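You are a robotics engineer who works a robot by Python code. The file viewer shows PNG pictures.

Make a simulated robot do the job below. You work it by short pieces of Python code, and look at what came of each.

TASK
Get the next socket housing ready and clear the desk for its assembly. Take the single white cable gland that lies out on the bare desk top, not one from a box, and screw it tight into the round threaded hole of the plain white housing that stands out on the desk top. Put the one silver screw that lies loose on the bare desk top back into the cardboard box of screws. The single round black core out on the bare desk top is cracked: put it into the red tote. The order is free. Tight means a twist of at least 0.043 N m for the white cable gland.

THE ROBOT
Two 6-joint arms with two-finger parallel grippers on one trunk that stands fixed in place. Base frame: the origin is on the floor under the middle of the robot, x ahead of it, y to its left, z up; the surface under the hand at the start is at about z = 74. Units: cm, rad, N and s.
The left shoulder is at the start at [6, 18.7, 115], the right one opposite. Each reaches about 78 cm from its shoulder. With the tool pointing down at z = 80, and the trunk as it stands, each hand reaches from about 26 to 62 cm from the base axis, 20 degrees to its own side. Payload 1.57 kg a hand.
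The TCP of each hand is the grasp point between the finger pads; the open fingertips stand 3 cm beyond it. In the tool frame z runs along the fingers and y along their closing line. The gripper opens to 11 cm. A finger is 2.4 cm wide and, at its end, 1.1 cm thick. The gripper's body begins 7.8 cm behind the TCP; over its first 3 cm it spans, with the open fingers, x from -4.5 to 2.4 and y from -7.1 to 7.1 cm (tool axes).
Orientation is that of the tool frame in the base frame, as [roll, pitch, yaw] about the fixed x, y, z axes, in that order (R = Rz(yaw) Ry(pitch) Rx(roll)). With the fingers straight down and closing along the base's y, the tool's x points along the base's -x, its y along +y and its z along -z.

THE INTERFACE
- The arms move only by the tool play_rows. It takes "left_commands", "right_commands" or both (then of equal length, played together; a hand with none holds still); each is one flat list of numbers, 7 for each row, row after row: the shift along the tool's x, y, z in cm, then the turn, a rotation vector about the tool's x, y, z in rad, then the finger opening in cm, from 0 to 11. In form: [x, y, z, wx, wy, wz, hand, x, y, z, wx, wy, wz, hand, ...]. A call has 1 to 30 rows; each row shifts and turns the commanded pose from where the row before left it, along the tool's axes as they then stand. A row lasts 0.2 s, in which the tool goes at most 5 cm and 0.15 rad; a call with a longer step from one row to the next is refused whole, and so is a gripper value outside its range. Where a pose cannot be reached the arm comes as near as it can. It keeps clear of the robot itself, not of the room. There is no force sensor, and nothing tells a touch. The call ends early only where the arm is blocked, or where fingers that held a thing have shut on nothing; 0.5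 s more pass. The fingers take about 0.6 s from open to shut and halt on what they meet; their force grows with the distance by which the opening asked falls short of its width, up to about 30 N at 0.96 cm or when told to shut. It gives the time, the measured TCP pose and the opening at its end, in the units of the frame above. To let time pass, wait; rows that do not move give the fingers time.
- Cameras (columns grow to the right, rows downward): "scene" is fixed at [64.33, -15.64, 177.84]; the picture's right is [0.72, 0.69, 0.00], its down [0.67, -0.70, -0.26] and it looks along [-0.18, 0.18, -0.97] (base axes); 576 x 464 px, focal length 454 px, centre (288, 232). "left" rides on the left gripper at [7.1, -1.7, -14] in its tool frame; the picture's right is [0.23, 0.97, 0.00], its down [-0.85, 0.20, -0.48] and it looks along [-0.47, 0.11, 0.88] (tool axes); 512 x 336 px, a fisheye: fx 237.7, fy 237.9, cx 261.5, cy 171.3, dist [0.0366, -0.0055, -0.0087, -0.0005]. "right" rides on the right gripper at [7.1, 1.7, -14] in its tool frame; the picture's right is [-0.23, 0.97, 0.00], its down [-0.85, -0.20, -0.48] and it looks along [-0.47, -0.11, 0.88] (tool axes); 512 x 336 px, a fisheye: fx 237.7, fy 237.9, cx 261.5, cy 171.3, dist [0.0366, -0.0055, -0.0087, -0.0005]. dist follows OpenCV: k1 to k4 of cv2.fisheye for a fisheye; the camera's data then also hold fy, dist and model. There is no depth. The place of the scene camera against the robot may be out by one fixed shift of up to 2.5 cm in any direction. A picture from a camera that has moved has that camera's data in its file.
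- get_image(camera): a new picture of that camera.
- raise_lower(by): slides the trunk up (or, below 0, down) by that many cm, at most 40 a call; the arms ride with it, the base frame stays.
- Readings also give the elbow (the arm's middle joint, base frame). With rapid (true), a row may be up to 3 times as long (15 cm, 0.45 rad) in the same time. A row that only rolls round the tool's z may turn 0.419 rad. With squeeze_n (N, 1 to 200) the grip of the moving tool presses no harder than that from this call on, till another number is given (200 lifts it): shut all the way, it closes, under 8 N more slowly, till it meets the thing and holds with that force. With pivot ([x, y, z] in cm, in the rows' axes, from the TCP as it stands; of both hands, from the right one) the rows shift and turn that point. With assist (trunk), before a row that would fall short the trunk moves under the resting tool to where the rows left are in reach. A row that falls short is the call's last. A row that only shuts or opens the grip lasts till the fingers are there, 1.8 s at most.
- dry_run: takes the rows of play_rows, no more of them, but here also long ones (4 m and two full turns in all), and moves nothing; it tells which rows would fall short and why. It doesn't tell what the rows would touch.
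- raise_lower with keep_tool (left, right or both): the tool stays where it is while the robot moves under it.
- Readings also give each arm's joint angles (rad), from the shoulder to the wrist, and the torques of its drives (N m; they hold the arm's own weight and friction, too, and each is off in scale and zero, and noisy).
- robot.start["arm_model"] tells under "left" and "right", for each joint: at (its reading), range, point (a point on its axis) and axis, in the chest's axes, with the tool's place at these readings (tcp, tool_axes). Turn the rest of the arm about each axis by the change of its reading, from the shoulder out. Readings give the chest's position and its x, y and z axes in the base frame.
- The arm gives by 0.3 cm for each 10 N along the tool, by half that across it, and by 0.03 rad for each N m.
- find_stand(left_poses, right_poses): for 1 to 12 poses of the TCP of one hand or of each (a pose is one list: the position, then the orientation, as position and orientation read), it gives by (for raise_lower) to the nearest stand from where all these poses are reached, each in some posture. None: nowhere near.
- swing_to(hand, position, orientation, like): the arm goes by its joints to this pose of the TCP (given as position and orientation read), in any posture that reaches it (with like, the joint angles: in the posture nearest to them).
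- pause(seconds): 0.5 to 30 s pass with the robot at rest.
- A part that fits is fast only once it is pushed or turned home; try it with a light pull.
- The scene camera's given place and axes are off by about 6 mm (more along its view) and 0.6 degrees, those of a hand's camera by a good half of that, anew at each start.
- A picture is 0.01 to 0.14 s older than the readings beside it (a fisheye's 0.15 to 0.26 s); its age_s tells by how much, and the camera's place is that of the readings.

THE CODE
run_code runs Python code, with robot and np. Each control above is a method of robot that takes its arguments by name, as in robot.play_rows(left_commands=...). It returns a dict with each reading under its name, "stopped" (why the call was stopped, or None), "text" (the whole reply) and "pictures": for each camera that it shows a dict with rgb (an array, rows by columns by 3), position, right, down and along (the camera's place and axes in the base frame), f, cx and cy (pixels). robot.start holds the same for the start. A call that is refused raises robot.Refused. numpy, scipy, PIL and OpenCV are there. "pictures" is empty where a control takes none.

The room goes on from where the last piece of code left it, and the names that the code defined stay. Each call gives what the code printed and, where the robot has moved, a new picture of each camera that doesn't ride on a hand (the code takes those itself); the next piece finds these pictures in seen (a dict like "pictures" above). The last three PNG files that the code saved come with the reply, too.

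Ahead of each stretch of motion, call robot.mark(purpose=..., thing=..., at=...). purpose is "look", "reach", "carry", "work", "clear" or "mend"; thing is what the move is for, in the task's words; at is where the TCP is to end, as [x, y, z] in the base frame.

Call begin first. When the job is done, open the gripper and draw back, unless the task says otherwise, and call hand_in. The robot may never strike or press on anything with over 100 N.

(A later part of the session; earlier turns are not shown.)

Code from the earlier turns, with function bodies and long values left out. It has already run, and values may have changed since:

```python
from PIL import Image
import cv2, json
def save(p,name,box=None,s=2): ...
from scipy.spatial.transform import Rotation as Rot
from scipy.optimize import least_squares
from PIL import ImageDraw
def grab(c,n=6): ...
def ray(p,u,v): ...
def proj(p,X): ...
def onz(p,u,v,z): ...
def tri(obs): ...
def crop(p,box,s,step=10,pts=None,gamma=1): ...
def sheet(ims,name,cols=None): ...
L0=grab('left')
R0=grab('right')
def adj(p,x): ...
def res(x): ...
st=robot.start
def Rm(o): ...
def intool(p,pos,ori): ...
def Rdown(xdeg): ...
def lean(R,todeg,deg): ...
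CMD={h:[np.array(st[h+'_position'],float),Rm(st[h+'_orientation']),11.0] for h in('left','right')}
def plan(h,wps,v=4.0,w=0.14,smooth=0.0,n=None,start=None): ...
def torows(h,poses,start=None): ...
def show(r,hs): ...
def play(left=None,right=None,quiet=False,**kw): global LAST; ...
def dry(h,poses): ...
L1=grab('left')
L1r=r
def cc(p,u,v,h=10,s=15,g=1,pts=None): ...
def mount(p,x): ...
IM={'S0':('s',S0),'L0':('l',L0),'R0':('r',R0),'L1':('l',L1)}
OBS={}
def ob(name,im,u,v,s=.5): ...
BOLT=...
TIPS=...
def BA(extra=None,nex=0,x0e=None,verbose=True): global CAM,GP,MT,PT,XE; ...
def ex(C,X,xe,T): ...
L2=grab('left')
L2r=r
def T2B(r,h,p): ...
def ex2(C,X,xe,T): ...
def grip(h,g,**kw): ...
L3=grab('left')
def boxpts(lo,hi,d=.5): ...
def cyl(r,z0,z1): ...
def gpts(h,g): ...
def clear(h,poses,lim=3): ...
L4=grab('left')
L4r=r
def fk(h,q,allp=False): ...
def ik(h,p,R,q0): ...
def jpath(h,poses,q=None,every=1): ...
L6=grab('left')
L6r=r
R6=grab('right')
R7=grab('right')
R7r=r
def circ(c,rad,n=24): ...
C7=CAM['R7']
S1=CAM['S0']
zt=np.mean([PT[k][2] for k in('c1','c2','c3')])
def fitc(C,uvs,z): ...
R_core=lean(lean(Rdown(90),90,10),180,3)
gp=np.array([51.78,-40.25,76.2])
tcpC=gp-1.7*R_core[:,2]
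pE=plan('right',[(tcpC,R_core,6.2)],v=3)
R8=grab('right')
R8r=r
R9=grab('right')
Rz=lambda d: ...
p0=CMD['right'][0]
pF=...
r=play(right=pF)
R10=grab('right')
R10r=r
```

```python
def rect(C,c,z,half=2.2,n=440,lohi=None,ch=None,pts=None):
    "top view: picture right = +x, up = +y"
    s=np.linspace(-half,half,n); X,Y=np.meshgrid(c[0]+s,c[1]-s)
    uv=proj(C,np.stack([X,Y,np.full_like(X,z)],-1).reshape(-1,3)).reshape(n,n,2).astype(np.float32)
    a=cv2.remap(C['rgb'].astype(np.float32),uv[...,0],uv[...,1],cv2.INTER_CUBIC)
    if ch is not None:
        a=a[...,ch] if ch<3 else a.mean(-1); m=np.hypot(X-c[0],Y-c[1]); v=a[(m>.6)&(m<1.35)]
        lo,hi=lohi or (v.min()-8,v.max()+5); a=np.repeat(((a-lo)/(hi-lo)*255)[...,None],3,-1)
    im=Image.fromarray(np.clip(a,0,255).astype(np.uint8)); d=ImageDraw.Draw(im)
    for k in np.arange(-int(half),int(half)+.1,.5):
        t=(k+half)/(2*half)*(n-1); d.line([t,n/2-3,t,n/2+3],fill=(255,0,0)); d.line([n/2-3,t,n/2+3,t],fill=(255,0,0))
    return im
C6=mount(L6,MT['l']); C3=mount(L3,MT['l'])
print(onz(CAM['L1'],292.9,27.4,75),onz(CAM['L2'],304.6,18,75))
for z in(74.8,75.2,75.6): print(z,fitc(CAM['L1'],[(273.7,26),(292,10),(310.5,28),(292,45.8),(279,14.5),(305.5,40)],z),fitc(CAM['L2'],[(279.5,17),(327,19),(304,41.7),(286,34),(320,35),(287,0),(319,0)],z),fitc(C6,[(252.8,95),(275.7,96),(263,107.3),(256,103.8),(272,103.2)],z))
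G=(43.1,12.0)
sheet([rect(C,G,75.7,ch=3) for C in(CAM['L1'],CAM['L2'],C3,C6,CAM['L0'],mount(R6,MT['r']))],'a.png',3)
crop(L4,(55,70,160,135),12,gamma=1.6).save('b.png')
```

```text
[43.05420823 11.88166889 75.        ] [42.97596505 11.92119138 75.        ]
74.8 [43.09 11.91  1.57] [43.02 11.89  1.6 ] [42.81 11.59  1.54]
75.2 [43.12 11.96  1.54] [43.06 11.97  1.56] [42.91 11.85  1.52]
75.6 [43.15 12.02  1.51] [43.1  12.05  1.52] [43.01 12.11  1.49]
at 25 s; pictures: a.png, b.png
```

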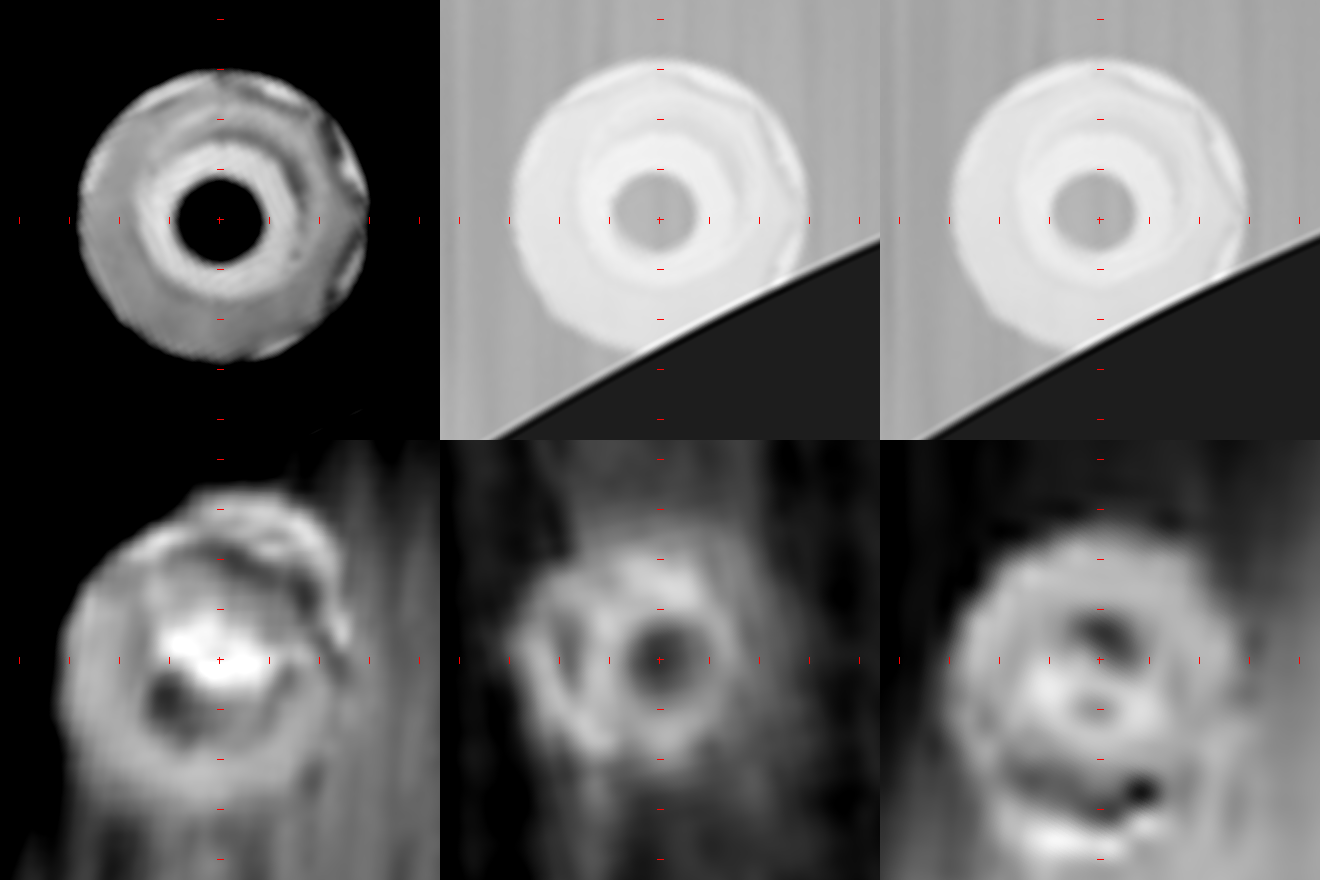

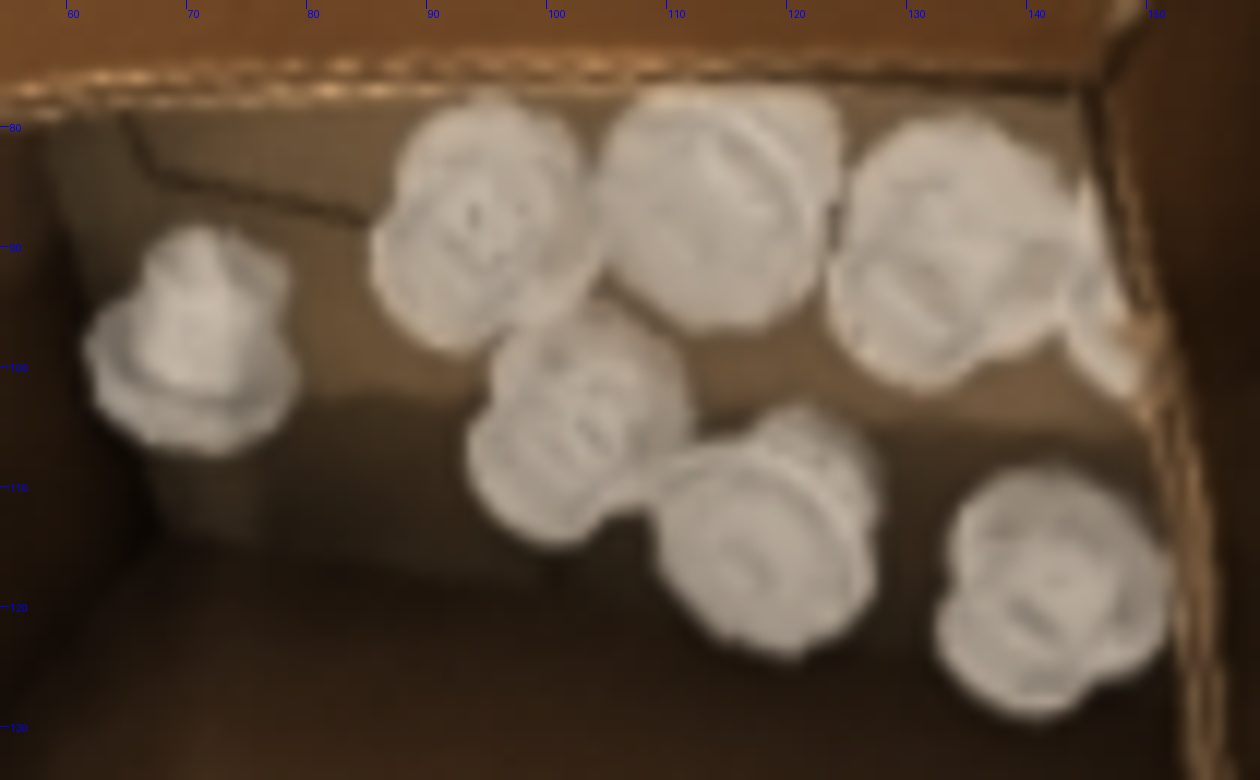

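```python
robot.mark(purpose='clear',thing='cracked black core',at=[44,-24.5,88])
Rc=CMD['right'][1]
R_g=Rdown(293)
s0=[CMD['right'][0],Rc,6.0]
pG=[s0]+plan('right',[((44.2,-25.9,82),lean(Rdown(172),180,6),6),((44,-23.5,88.5),Rdown(195),6),((43.5,-12,89.5),Rdown(228),5.5),((43.1,6,88),Rdown(275),5),((43.1,12,82.5),R_g,5)],start=s0,smooth=1.2)
print(len(pG),clear('right',pG)); jpath('right',pG,every=2)
r=play(right=pG[:6])
robot.mark(purpose='reach',thing='white cable gland',at=[43.1,12,78.55])
r=play(right=pG[6:])
R11=grab('right'); R11r=r; L11=grab('left'); S11=grab('scene')
C11=mount(R11,MT['r'])
save(R11,'a.png',None,2.5); save(L11,'b.png',None,2)
sheet([cc(R11,*proj(C11,(43.1,12,75.4)),25,12),rect(C11,G,76.2,n=600,ch=3)],'c.png')
```

```text
19 {'toteN': (2.69, 0)}
0 [ 44.3 -26.   78.2] [ 0.21  1.06 -0.    1.88  1.11  0.05 -1.06] 0.0
2 [ 44.2 -25.5  82.6] [ 0.19  0.94  0.    1.86  0.07  0.26 -0.17] 0.0
4 [ 44.  -23.9  86.8] [ 0.14  0.83  0.    1.83  0.02  0.46 -0.32] 0.0
6 [ 43.9 -20.1  88.8] [ 0.03  0.78  0.    1.84 -0.    0.53 -0.47] 0.0
8 [ 43.6 -14.7  89.3] [-0.11  0.76  0.    1.84 -0.    0.54 -0.59] 0.0
10 [43.4 -9.1 89.2] [-0.25  0.78 -0.    1.8  -0.    0.56 -0.72] 0.0
12 [43.3 -3.2 88.8] [-0.39  0.83  0.    1.7  -0.    0.61 -0.84] 0.0
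14 [43.2  2.6 88.3] [-0.52  0.91 -0.    1.55 -0.    0.68 -0.98] 0.0
16 [43.1  8.1 85.9] [-0.63  1.05  0.    1.35 -0.    0.74 -1.15] 0.0
18 [43.1 12.  82.5] [-0.69  1.21 -0.    1.13 -0.    0.8  -1.28] 0.0
right pos [43.92, -22.21, 88.04] cmd [ 43.96 -22.31  88.15] rot err [-0.003 -0.001 -0.002] gap 5.96 
  q [0.089, 0.791, 0.0, 1.838, -0.005, 0.51, -0.384] tau [-0.51, -10.99, 0.11, -2.42, -0.04, -0.08, 0.02]
t 27.7 stopped None chest [0.18, 0.03, 114.94]
right pos [43.19, 12.12, 82.47] cmd [43.1 12.  82.5] rot err [-0.     0.001 -0.003] gap 5.03 
  q [-0.693, 1.199, 0.0, 1.152, 0.002, 0.787, -1.278] tau [-0.44, -13.9, 0.0, -3.59, -0.12, -0.03, 0.06]
t 30.7 stopped None chest [0.27, 0.15, 114.94]
at 31 s; pictures: scene, a.png, b.png, c.png
```

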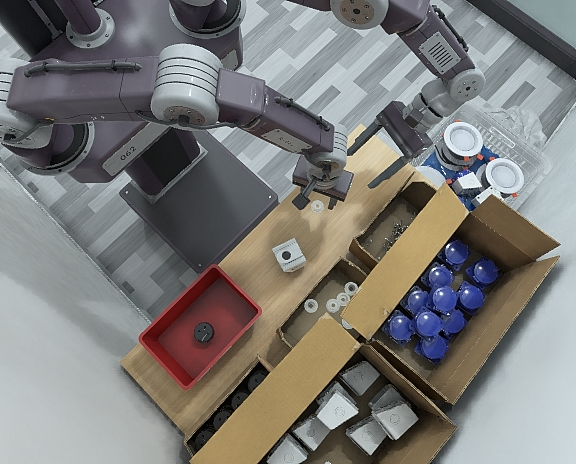

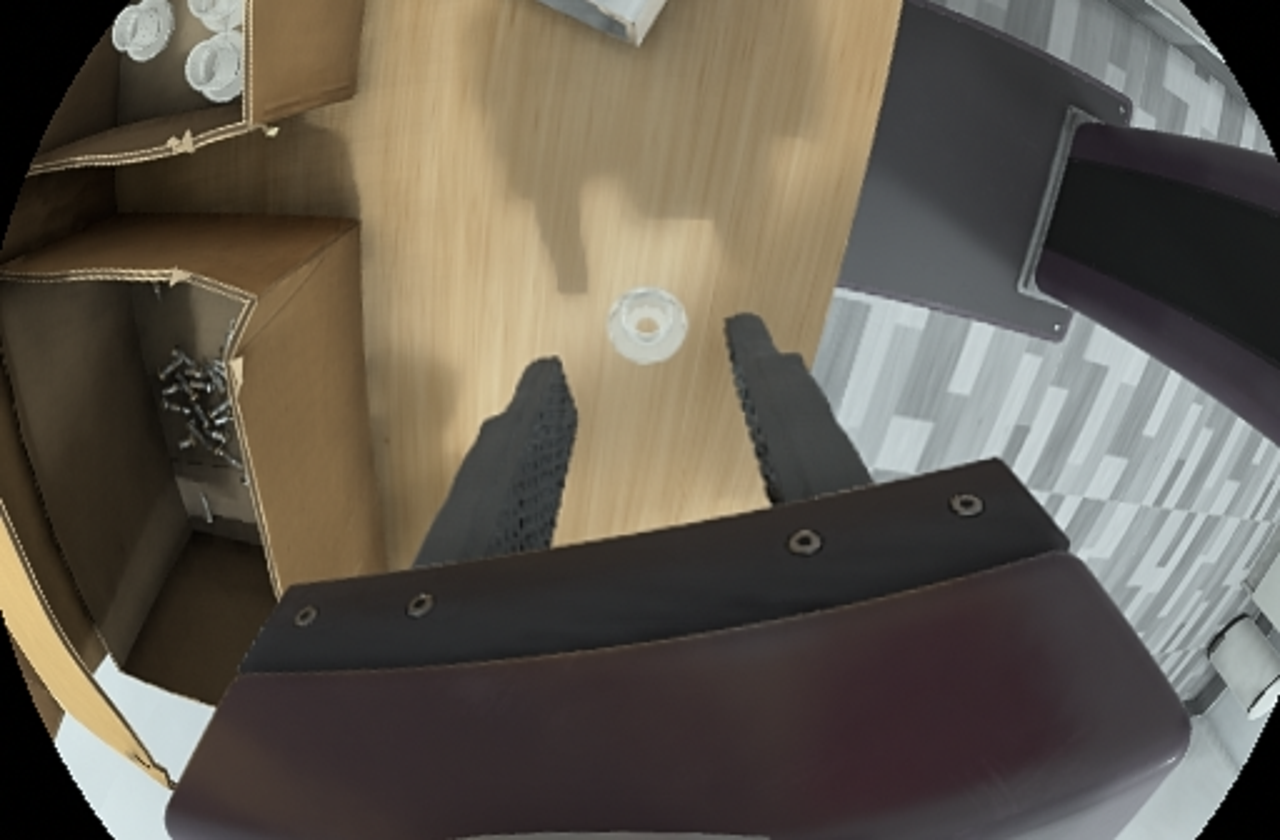

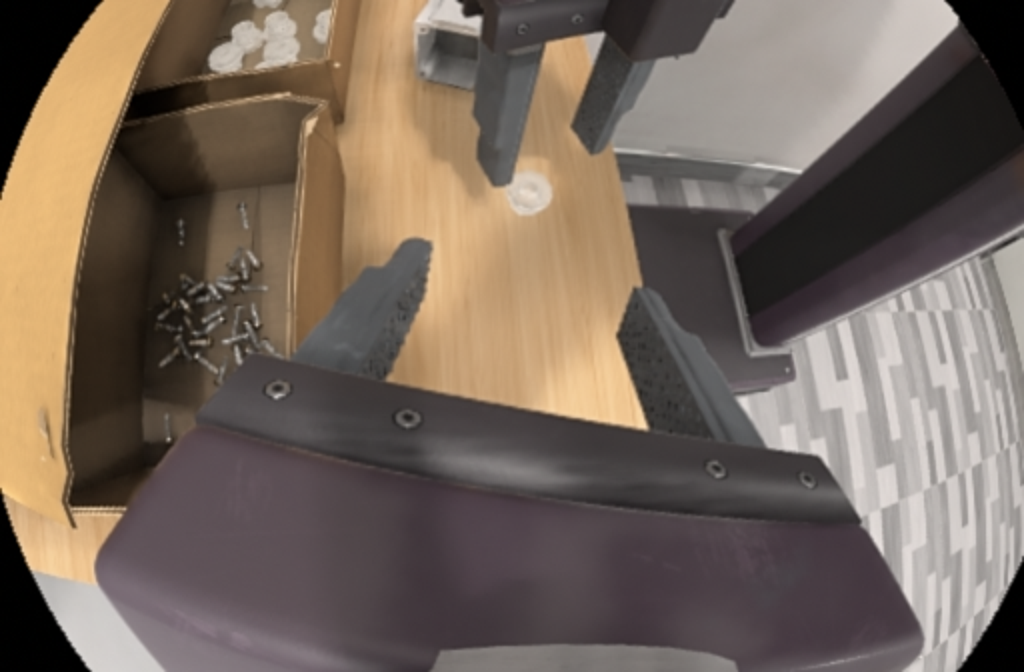

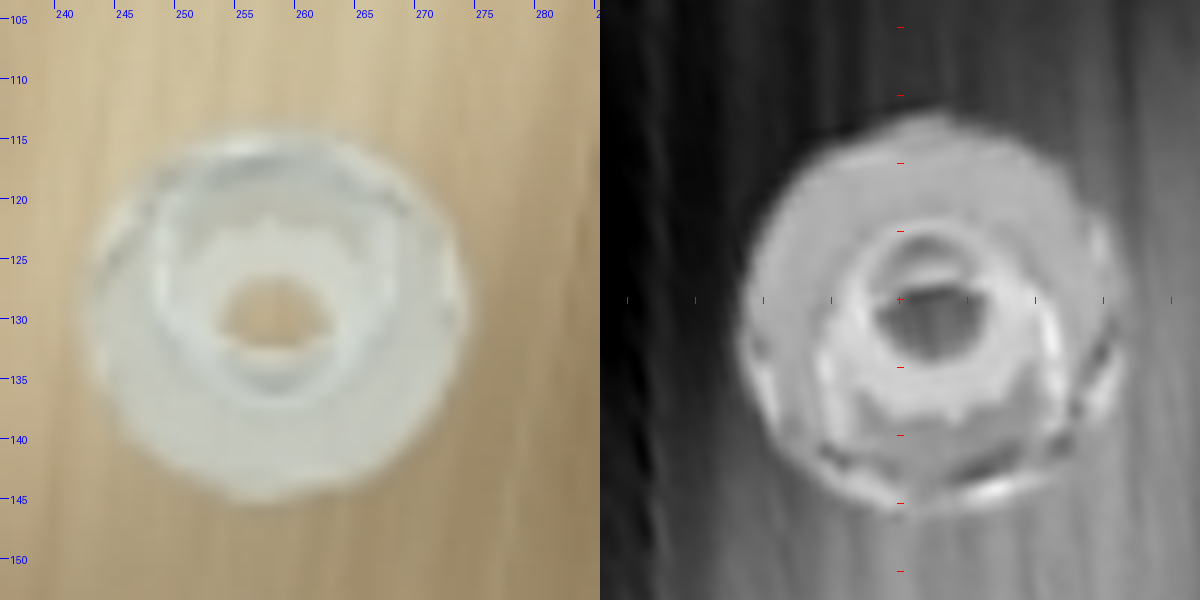

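```python
from scipy.ndimage import map_coordinates
from scipy.spatial import ConvexHull
def avgT(h,prs):
    qs=[intool(p,r[h+'_position'],r[h+'_orientation']) for p,r in prs]; q=dict(qs[0])
    print(h,[x['position'].round(2).tolist() for x in qs])
    q['position']=np.mean([x['position'] for x in qs],0)
    M=Rot.from_matrix([np.stack([x['right'],x['down'],x['along']],1) for x in qs]).mean().as_matrix(); q['right'],q['down'],q['along']=M.T
    return q
LT=avgT('left',[(L0,st),(L1,L1r),(L2,L2r),(L4,L4r),(L6,L6r)]); RT=avgT('right',[(R0,st),(R7,R7r),(R8,R8r),(R10,R10r),(R11,R11r)])
print(LT['position'],RT['position'])
def outline(p,c,r0,r1,n=48,idx=lambda a:(a[...,0]-a[...,2])/(a.sum(-1)+1)):
    I=idx(p['rgb'].astype(float)); out=[]
    for a in np.linspace(0,2*np.pi,n,endpoint=False):
        rr=np.arange(r0,r1,.1); u=c[0]+rr*np.cos(a); v=c[1]+rr*np.sin(a)
        if v.min()<0: continue
        s=map_coordinates(I,[v,u],order=3); g=np.convolve(np.gradient(s),np.ones(11)/11,'same'); k=np.argmax(g); out.append((u[k],v[k]))
    return np.array(out)
def hulld(uvm,pts):
    H=ConvexHull(uvm); return (pts@H.equations[:,:2].T+H.equations[:,2]).max(1)
def gmodel(x,y,z0,h1,h3,rf,ro,a0,rt=.97,tf=.2):
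    o=[[x+ro*np.cos(a0+k*np.pi/4),y+ro*np.sin(a0+k*np.pi/4),z0+h3] for k in range(8)]
    head=np.vstack([o,circ((x,y,z0+h1),rf,48),circ((x,y,z0+h1+tf),rf,48)]); th=np.vstack([circ((x,y,z0),rt,36),circ((x,y,z0+h1),rt,36)])
    return head,th
def gres(C,m,pts): return np.minimum(hulld(proj(C,m[0]),pts),hulld(proj(C,m[1]),pts))
IM['L6']=('l',L6); IM['R11']=('r',R11); IM['L4']=('l',L4)
SIL={'L1':outline(L1,(292,28),14,23),'L2':outline(L2,(303.3,18),19,29),'L6':outline(L6,(264,96),8,16),'R11':outline(R11,(258.7,129.7),12,20),'R0':outline(R0,(387.8,63.3),4,10,24),'L0':outline(L0,(241.6,92.5),5.5,11,24)}
ob('b3','R11',1056/2.5-.3,327/2.5-.3,.6); ob('b3','L6',984/2.5-.3,460/2.5-.3,.6); ob('b3','L2',1062/2.5-.3,365/2.5-.3,.6)
ob('sb','L4',400.7,146.7,.8); ob('sbf','L4',358.3,84.7,.8)
ob('sbf2','L4',515/2.5-.5,127/2.5-.5,.8); ob('sbf2','R11',360/2.5-.5,222/2.5-.5,.8); ob('sbf2','R0',380.3,113,.8)
import inspect
src_ok=True
def BA(extra=None,nex=0,x0e=None,verbose=True,sp=.08,sr=.002,showpts=()):
    global MT,PT,CAM,GP,XE,TC
    ims=list(IM); names=[k for k in OBS if len(OBS[k])>1]
    X0=np.array([tri([((S1 if IM[i][0]=='s' else IM[i][1]),o[0],o[1]) for i,o in OBS[k].items()])[0] for k in names])
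    g0=np.array([2.45,4.55,2.5,-8.7,1.25,2.85]); ni=len(ims)
    def un(x):
        M={'s':x[:6],'l':x[6:12],'r':x[12:18]}; g=x[18:24]; e=x[24:36+6*ni].reshape(-1,6); X=x[36+6*ni:36+6*ni+3*len(names)].reshape(-1,3)
        C={i:mount(IM[i][1],M[IM[i][0]]+e[j]*(IM[i][0]!='s')) for j,i in enumerate(ims)}
        T={'l':mount(LT,M['l']+e[-2]*.6),'r':mount(RT,M['r']+e[-1]*.6)}
        return M,g,e,X,C,x[36+6*ni+3*len(names):],T
    def res(x):
        M,g,e,X,C,xe,T=un(x); r=[]
        for k,Xk in zip(names,X):
            for i,(u,v,s) in OBS[k].items(): r.append((proj(C[i],Xk)-(u,v))/s)
        for h in 'lr':
            for y,uv in zip((-g[1],-g[2],g[2],g[1]),BOLT[h]): r.append((proj(T[h],(g[0],y,g[3]))-uv)/.6)
        for h,y,u,v in TIPS: r.append((proj(T[h],(g[4],y,g[5]))-(u,v))/.7)
        r+=[M['s'][:3]/2,M['s'][3:]/.01]+[M[h][:3]/.25 for h in 'lr']+[M[h][3:]/.006 for h in 'lr']
        r+=[e[:,:3].ravel()/sp,e[:,3:].ravel()/sr,[(g[0]-2.45)/.1,(g[4]-1.2)/.04,(g[5]-2.9)/.1]]
        if extra: r+=extra(C,dict(zip(names,X)),xe,T)
        return np.concatenate(r)
    x0=np.concatenate([MT['s'],MT['l'],MT['r'],g0,np.zeros(6*ni+12),X0.ravel(),x0e if x0e is not None else []])
    sol=least_squares(res,x0,loss='soft_l1',f_scale=1.5,x_scale='jac',max_nfev=30)
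    M,g,e,X,C,xe,T=un(sol.x); sd=np.sqrt(np.diag(np.linalg.pinv(sol.jac.T@sol.jac)))
    MT=M;PT=dict(zip(names,X));CAM=C;GP=g;XE=xe;TC=T
    print('rms',np.sqrt(np.mean(sol.fun**2)),'max',abs(sol.fun).max())
    for h in M: print(h,M[h].round(3))
    print('grip',g.round(2))
    for j,k in enumerate(names):
        if k in showpts: print(k,X[j].round(2),sd[36+6*ni+3*j:][:3].round(2),{i:(proj(C[i],X[j])-o[:2]).round(1).tolist() for i,o in OBS[k].items()})
    if extra: print('extra',xe.round(3),'\n sd',sd[-len(xe):].round(3))
def ex3(C,X,xe,T):
    r=ex(C,X,xe,T); m=gmodel(xe[1],xe[2],xe[0],*xe[3:8])
    for k,pts in SIL.items(): r.append((gres(C[k],m,pts)-xe[8])/.6)
    r.append([(xe[0]-74.03)/.12,xe[8]/.3])
    return r
BA(ex3,9,[74,43.1,12,1.45,2.3,1.5,1.47,0,0],showpts=('hole','b3','sbf2'))
m=gmodel(XE[1],XE[2],XE[0],*XE[3:8])
sheet([cc(IM[k][1],*SIL[k].mean(0),28 if k in('L1','L2','R11') else 14,8 if k in('L1','L2','R11') else 16,pts=SIL[k]) for k in SIL],'a.png',3)
sheet([cc(IM[k][1],*SIL[k].mean(0),28 if k in('L1','L2','R11') else 14,8 if k in('L1','L2','R11') else 16,pts=proj(CAM[k],np.vstack([m[0][:8],m[0][8:56:2],m[1][:36:2]]))) for k in SIL],'b.png',3)
crop(R11,(35,0,110,50),16,5,gamma=1.5).save('c.png')
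```

```text
left [[7.2, -1.67, -14.12], [7.26, -1.62, -14.06], [7.02, -1.52, -14.24], [7.16, -1.54, -14.08], [7.21, -1.6, -14.2]]
right [[7.22, 1.76, -14.19], [7.19, 1.57, -14.1], [7.29, 1.61, -13.96], [7.14, 1.66, -13.97], [7.05, 1.71, -14.09]]
[  7.16939322  -1.58850767 -14.14020303] [  7.18005316   1.66227407 -14.06331691]
rms 0.3774853098486923 max 1.5879263175011311
s [-1.94  -1.219  1.724 -0.001 -0.009  0.003]
l [-0.239  0.213  0.087 -0.005  0.003  0.003]
r [ 0.113  0.04   0.051 -0.004  0.004  0.001]
grip [ 2.44  4.52  2.48 -8.79  1.22  2.8 ]
hole [46.71 -2.09 80.26] [0.07 0.06 0.17] {'S0': [-0.1, 0.0], 'L0': [0.1, 0.0], 'R0': [0.0, 0.0]}
b3 [-18.93  17.12  24.45] [0.41 0.11 0.51] {'L1': [0.0, -0.2], 'S0': [-0.0, 0.0], 'R11': [0.9, 0.0], 'L6': [-0.5, 0.3], 'L2': [0.2, -0.2]}
sbf2 [55.16  9.74 74.2 ] [0.16 0.09 0.3 ] {'L4': [0.1, -0.3], 'R11': [-0.4, -0.1], 'R0': [0.0, -0.3]}
extra [74.041 43.136 12.026  1.43   2.104  1.519  1.398  0.008 -0.153] 
 sd [0.093 0.053 0.047 0.072 0.132 0.014 0.061 0.052 0.124]
at 31 s; pictures: a.png, b.png, c.png
```

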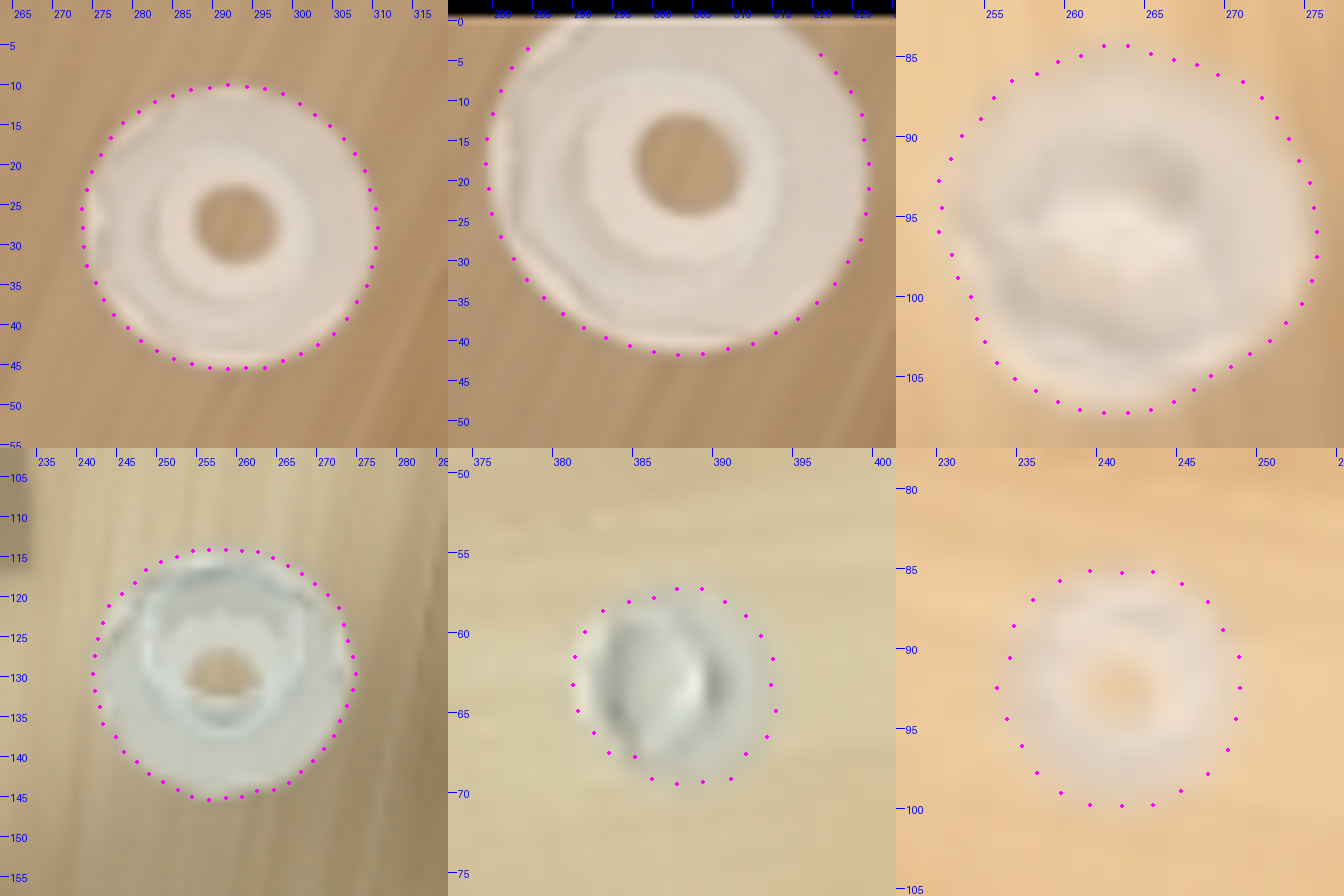

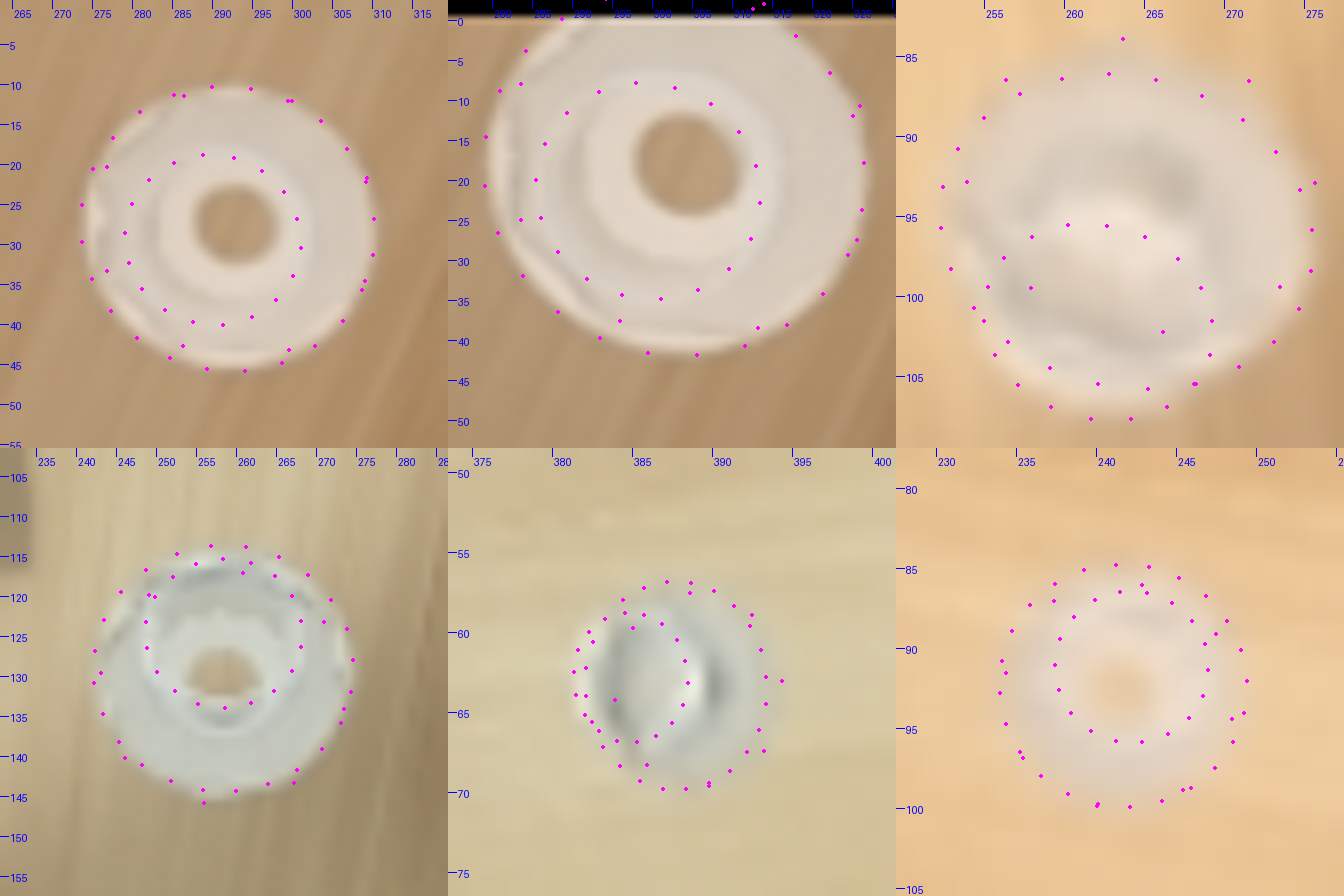

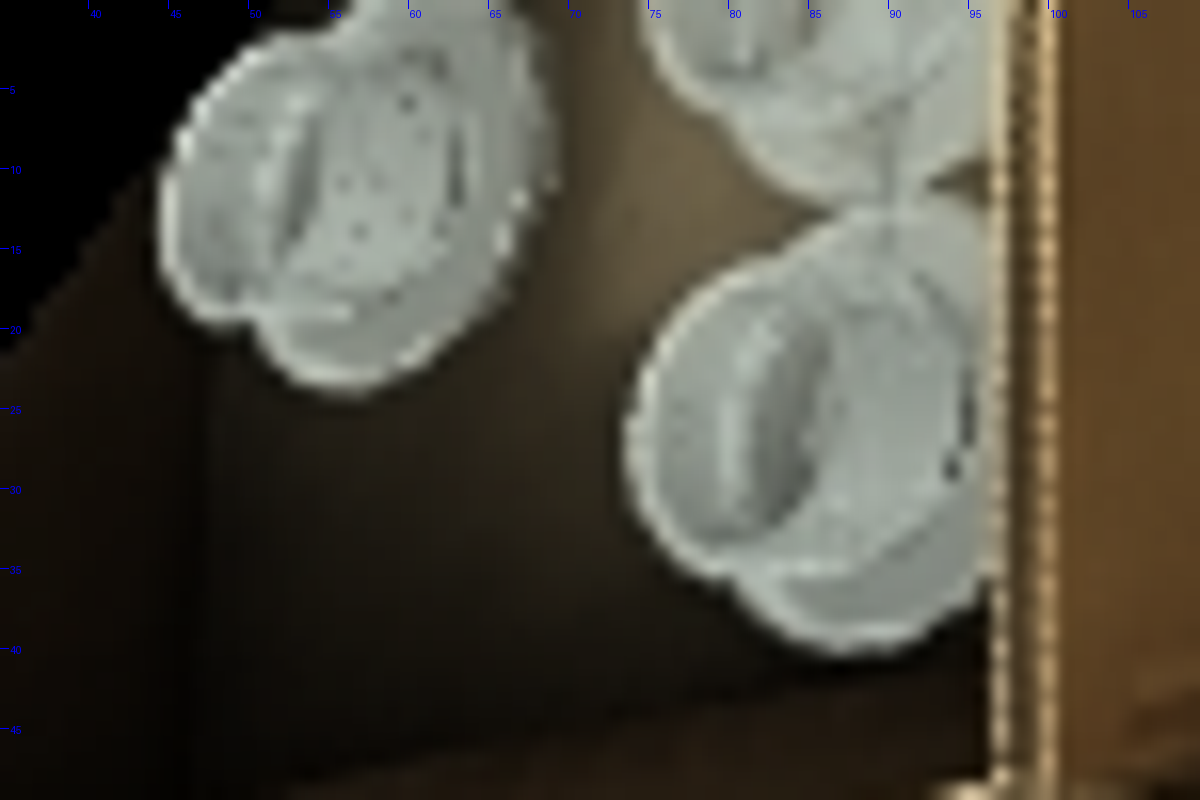

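```python
def toolfromcam(C,T):
    A=np.stack([C['right'],C['down'],C['along']],1); B=np.stack([T['right'],T['down'],T['along']],1)
    R=Rot.from_matrix(A@B.T).as_matrix(); return C['position']-R@T['position'],R
pt,Rt=toolfromcam(CAM['R11'],TC['r']); print(pt,Rot.from_matrix(Rt@R_g.T).as_rotvec())
GL=XE.copy()
CMD['right'][0]=.6*pt+.4*CMD['right'][0]
r=play(right=plan('right',[((GL[1],GL[2],78.32),R_g,4.2)],v=2.2))
R12=grab('right'); R12r=r; L12=grab('left')
def inhand(p,pts,T,x0=(0,0,4.3),fixz=None):
    def f(x):
        m=gmodel(0,0,0,GL[3],GL[4],GL[5],GL[6],x[3]); z=x[2] if fixz is None else fixz
        m=[a*(1,-1,-1)+(x[0],x[1],z) for a in m]
        return np.concatenate([gres(T,m,pts)-GL[8],[(x[2]-x0[2])*.01]])
    s=least_squares(f,[*x0,np.pi/8],loss='soft_l1',f_scale=.5); return s.x.round(3),np.std(s.fun).round(2)
c=proj(TC['r'],(0,0,2.6)); o=outline(R12,c,16,25.5)
print(inhand(R12,o,TC['r']),inhand(R12,o,TC['r'],fixz=4.28))
sheet([cc(R12,*c,40,9,pts=o),cc(L12,264,88,30,12)],'a.png')
```

```text
[43.03596375 12.13810863 82.56683464] [-0.00008999  0.00252136 -0.00224654]
right pos [43.28, 12.38, 78.15] cmd [43.14 12.03 78.32] rot err [-0.001 -0.002 -0.003] gap 4.14 
  q [-0.693, 1.328, 0.0, 1.059, 0.0, 0.75, -1.278] tau [-0.3, -14.55, 0.08, -3.71, -0.01, 0.12, -0.02]
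t 32.0 stopped None chest [0.27, 0.15, 114.94]
(array([0.353, 0.16 , 3.896, 0.374]), np.float64(0.43)) (array([0.204, 0.122, 4.3  , 0.387]), np.float64(0.45))
at 32 s; pictures: scene, a.png
```

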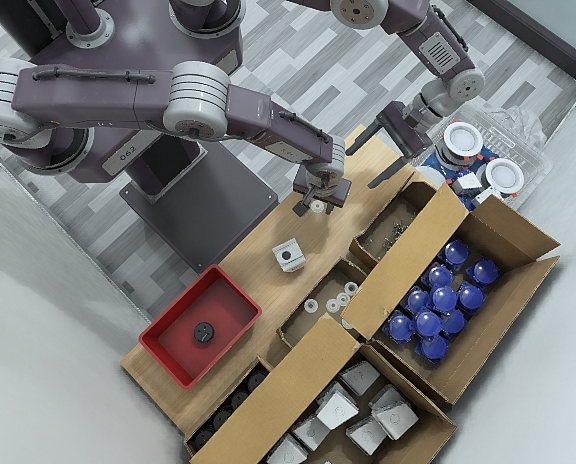

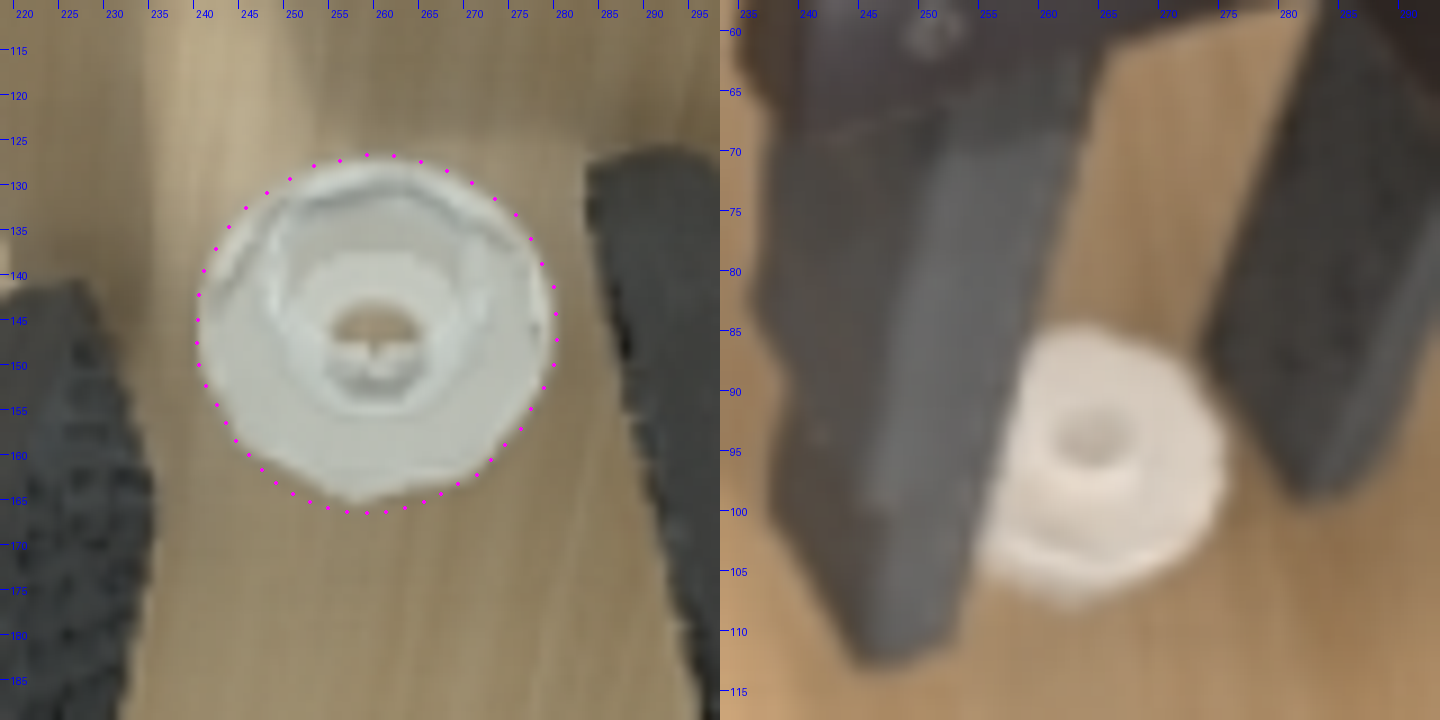

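```python
IM['R12']=('r',R12); SIL['R12']=outline(R12,c,16,24,idx=lambda a:-a[...,2])
def ex4(C,X,xe,T):
    r=ex3(C,X,xe,T); p,R=toolfromcam(C['R12'],T['r']); g=4.14/2
    for q,uv in [((1.2,g,2.92),(273.3,87)),((-1.2,g,2.92),(281,99.7)),((-1.2,-g,2.92),(253,111.5))]: r.append((proj(C['L6'],p+R@q)-uv)/.6)
    r.append((proj(C['L6'],p+R@(-2.44,-4.52,-8.79))-(251.3,60))/.6)
    r.append((p-R12r['right_position'])/.1)
    return r
BA(ex4,9,GL,showpts=('hole',))
pt,Rt=toolfromcam(CAM['R12'],TC['r']); print(pt,Rot.from_matrix(Rt@R_g.T).as_rotvec(), 'gland in tool',Rt.T@(np.array([XE[1],XE[2],XE[0]])-pt))
print([np.round(a,1) for a in ex4(CAM,PT,XE,TC)[-5:]])
print(inhand(R12,SIL['R12'],TC['r']))
```

```text
rms 0.5955419044537736 max 6.014741254091427
s [-1.914 -1.277  1.699 -0.001 -0.009  0.003]
l [-0.25   0.225  0.109 -0.005  0.002  0.002]
r [ 0.115  0.045  0.053 -0.004  0.005  0.001]
grip [ 2.39  4.55  2.5  -8.76  1.21  2.8 ]
hole [46.74 -2.07 80.24] [0.06 0.06 0.16] {'S0': [-0.1, 0.0], 'L0': [0.1, 0.0], 'R0': [0.0, 0.0]}
extra [74.043 43.171 12.051  1.354  2.245  1.526  1.352  0.013 -0.233] 
 sd [0.08  0.044 0.043 0.069 0.115 0.013 0.049 0.035 0.12 ]
[43.2372259  12.28242462 78.20247719] [ 0.00138328  0.00059585 -0.00121804] gland in tool [0.19360411 0.15112248 4.15954289]
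[array([-1.4, -1.2]), array([0.8, 0.9]), array([ 0.9, -0.7]), array([2.2, 0.9]), array([-0.4, -1. ,  0.5])]
(array([0.214, 0.151, 4.151, 0.388]), np.float64(0.97))
at 32 s; pictures: none, as the robot has not moved
```

```python
GL=XE.copy()
CMD['right'][0]=pt.copy()
tg=pt+R_g@np.array([.2,.13,-.1])
r=play(right=[[tg,R_g,3.8],[tg,R_g,0]],squeeze_n=8)
R13=grab('right'); R13r=r; L13=grab('left')
sheet([cc(R13,*c,40,9),cc(L13,264,88,30,12)],'a.png')
```

```text
right pos [43.04, 12.03, 78.35] cmd [43.2  12.05 78.3 ] rot err [-0.003  0.002 -0.002] gap 2.89 
  q [-0.691, 1.321, 0.0, 1.07, 0.0, 0.752, -1.279] tau [-0.27, -14.41, 0.0, -3.43, 0.0, 0.02, 0.02]
t 33.7 stopped None chest [0.27, 0.15, 114.94]
at 34 s; pictures: scene, a.png
```

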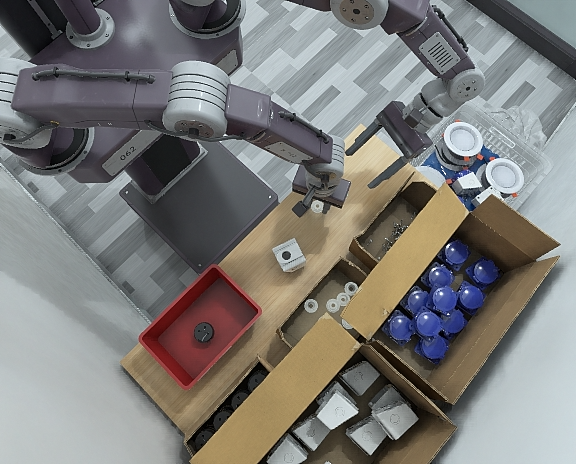

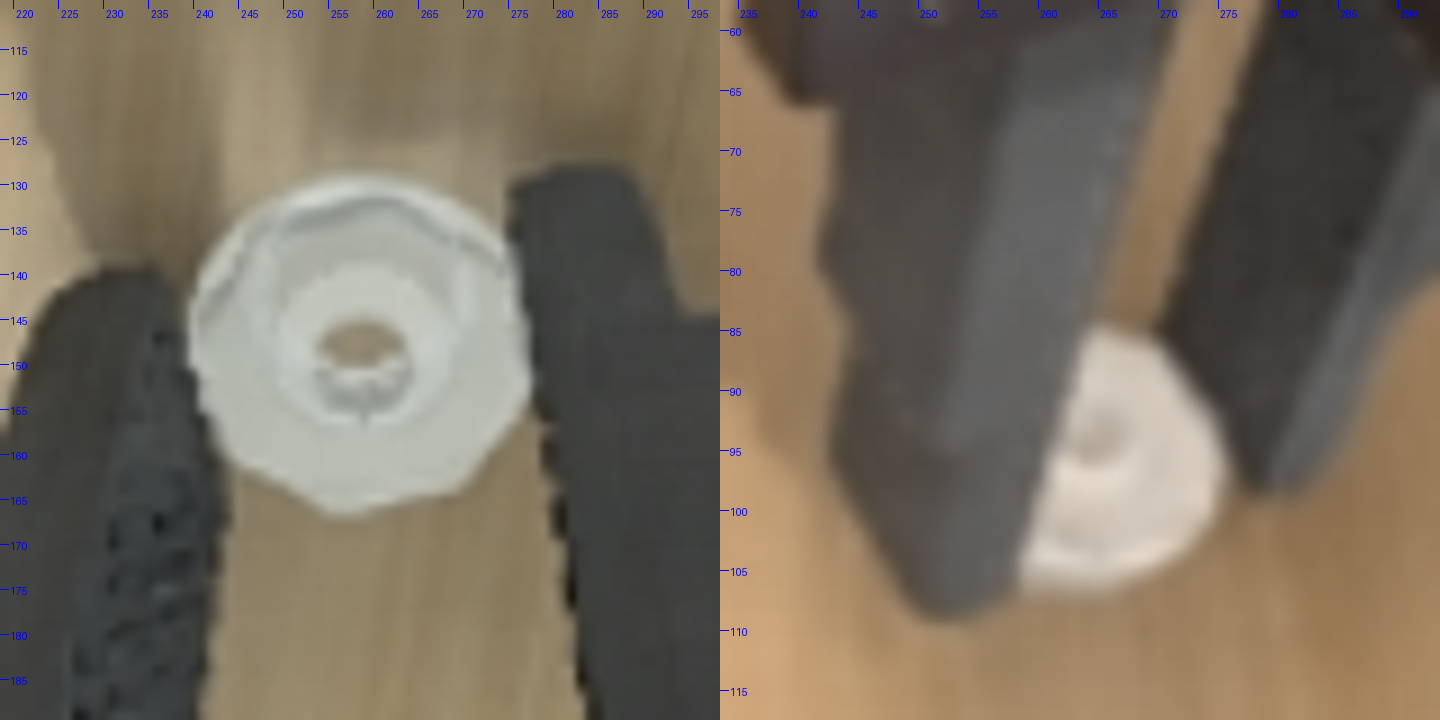

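```python
CMD['right'][0]=CMD['right'][0]+np.array([-.04,0,.02])
p0=CMD['right'][0]
pI=plan('right',[(p0+(.1,-.3,4.5),Rdown(300),0),((44.6,6,87.5),Rdown(328),0),((46.73,-2.08,88),Rdown(365),0)],v=3.3,smooth=1)
print(len(pI),clear('right',pI)); jpath('right',pI,every=20)
robot.mark(purpose='carry',thing='white cable gland',at=[46.73,-2.08,88])
r=play(right=pI)
R14=grab('right'); R14r=r; L14=grab('left'); S14=grab('scene')
C14=mount(R14,MT['r'])
save(R14,'a.png',None,2.5)
sheet([cc(R14,c[0],c[1]-8,50,8,pts=proj(C14,circ(PT['hole'],1.0))),cc(L14,230,25,40,10)],'b.png')
C6=CAM['L6']
print([onz(C6,*uv,z).round(2) for uv,z in[((206.5,10.3),79.85),((245.7,18.5),79.85),((206.8,38),74.05),((243,47),74.05)]],onz(CAM['R11'],638/2.5-.5,46/2.5-.5,74.05),onz(CAM['R11'],540/2.5-.5,0,74.05))
print([PT[k].round(2) for k in('h_a','h_c','h_d')])
print('gbox corner',tri([(CAM['R11'],250/2.5,125/2.5),(C6,410/2.5,73/2.5)]),'tab',tri([(CAM['R11'],273/2.5,131/2.5),(C6,420/2.5,80/2.5)]),'sbox corner',tri([(CAM['R11'],257/2.5,298/2.5),(C6,406/2.5,124/2.5)]),tri([(CAM['R11'],178/2.5,275/2.5),(C6,356/2.5,118/2.5)]))
```

```text
11 {}
0 [43.2 11.9 79.9] [-0.69  1.29 -0.    1.08 -0.    0.77 -1.33] 0.0
10 [46.7 -2.1 88. ] [-0.39  0.95  0.    1.48 -0.    0.71 -2.84] 0.0
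right pos [46.64, -2.35, 88.01] cmd [46.73 -2.08 88.  ] rot err [-0.003 -0.002 -0.003] gap 2.89 
  q [-0.384, 0.927, 0.0, 1.517, -0.005, 0.696, -2.838] tau [0.16, -12.57, 0.07, -3.42, 0.07, 0.04, -0.03]
t 36.7 stopped None chest [0.27, 0.1, 114.94]
[array([50.56,  0.36, 79.85]), array([45.32,  2.17, 79.85]), array([50.63, -0.06, 74.05]), array([45.1 ,  2.01, 74.05])] [45.20820199  2.04458462 74.05      ] [48.93336399  0.81894833 74.05      ]
[array([43.33, -3.07, 79.73]), array([48.67, -4.95, 79.62]), array([50.51,  0.21, 79.9 ])]
gbox corner (array([55.44,  5.62, 81.26]), [0.02, 0.02]) tab (array([54.94,  5.82, 80.87]), [0.07, 0.07]) sbox corner (array([54.7 , 10.37, 82.39]), [0.17, 0.17]) (array([57.14,  9.79, 82.69]), [0.09, 0.09])
at 37 s; pictures: scene, a.png, b.png
```

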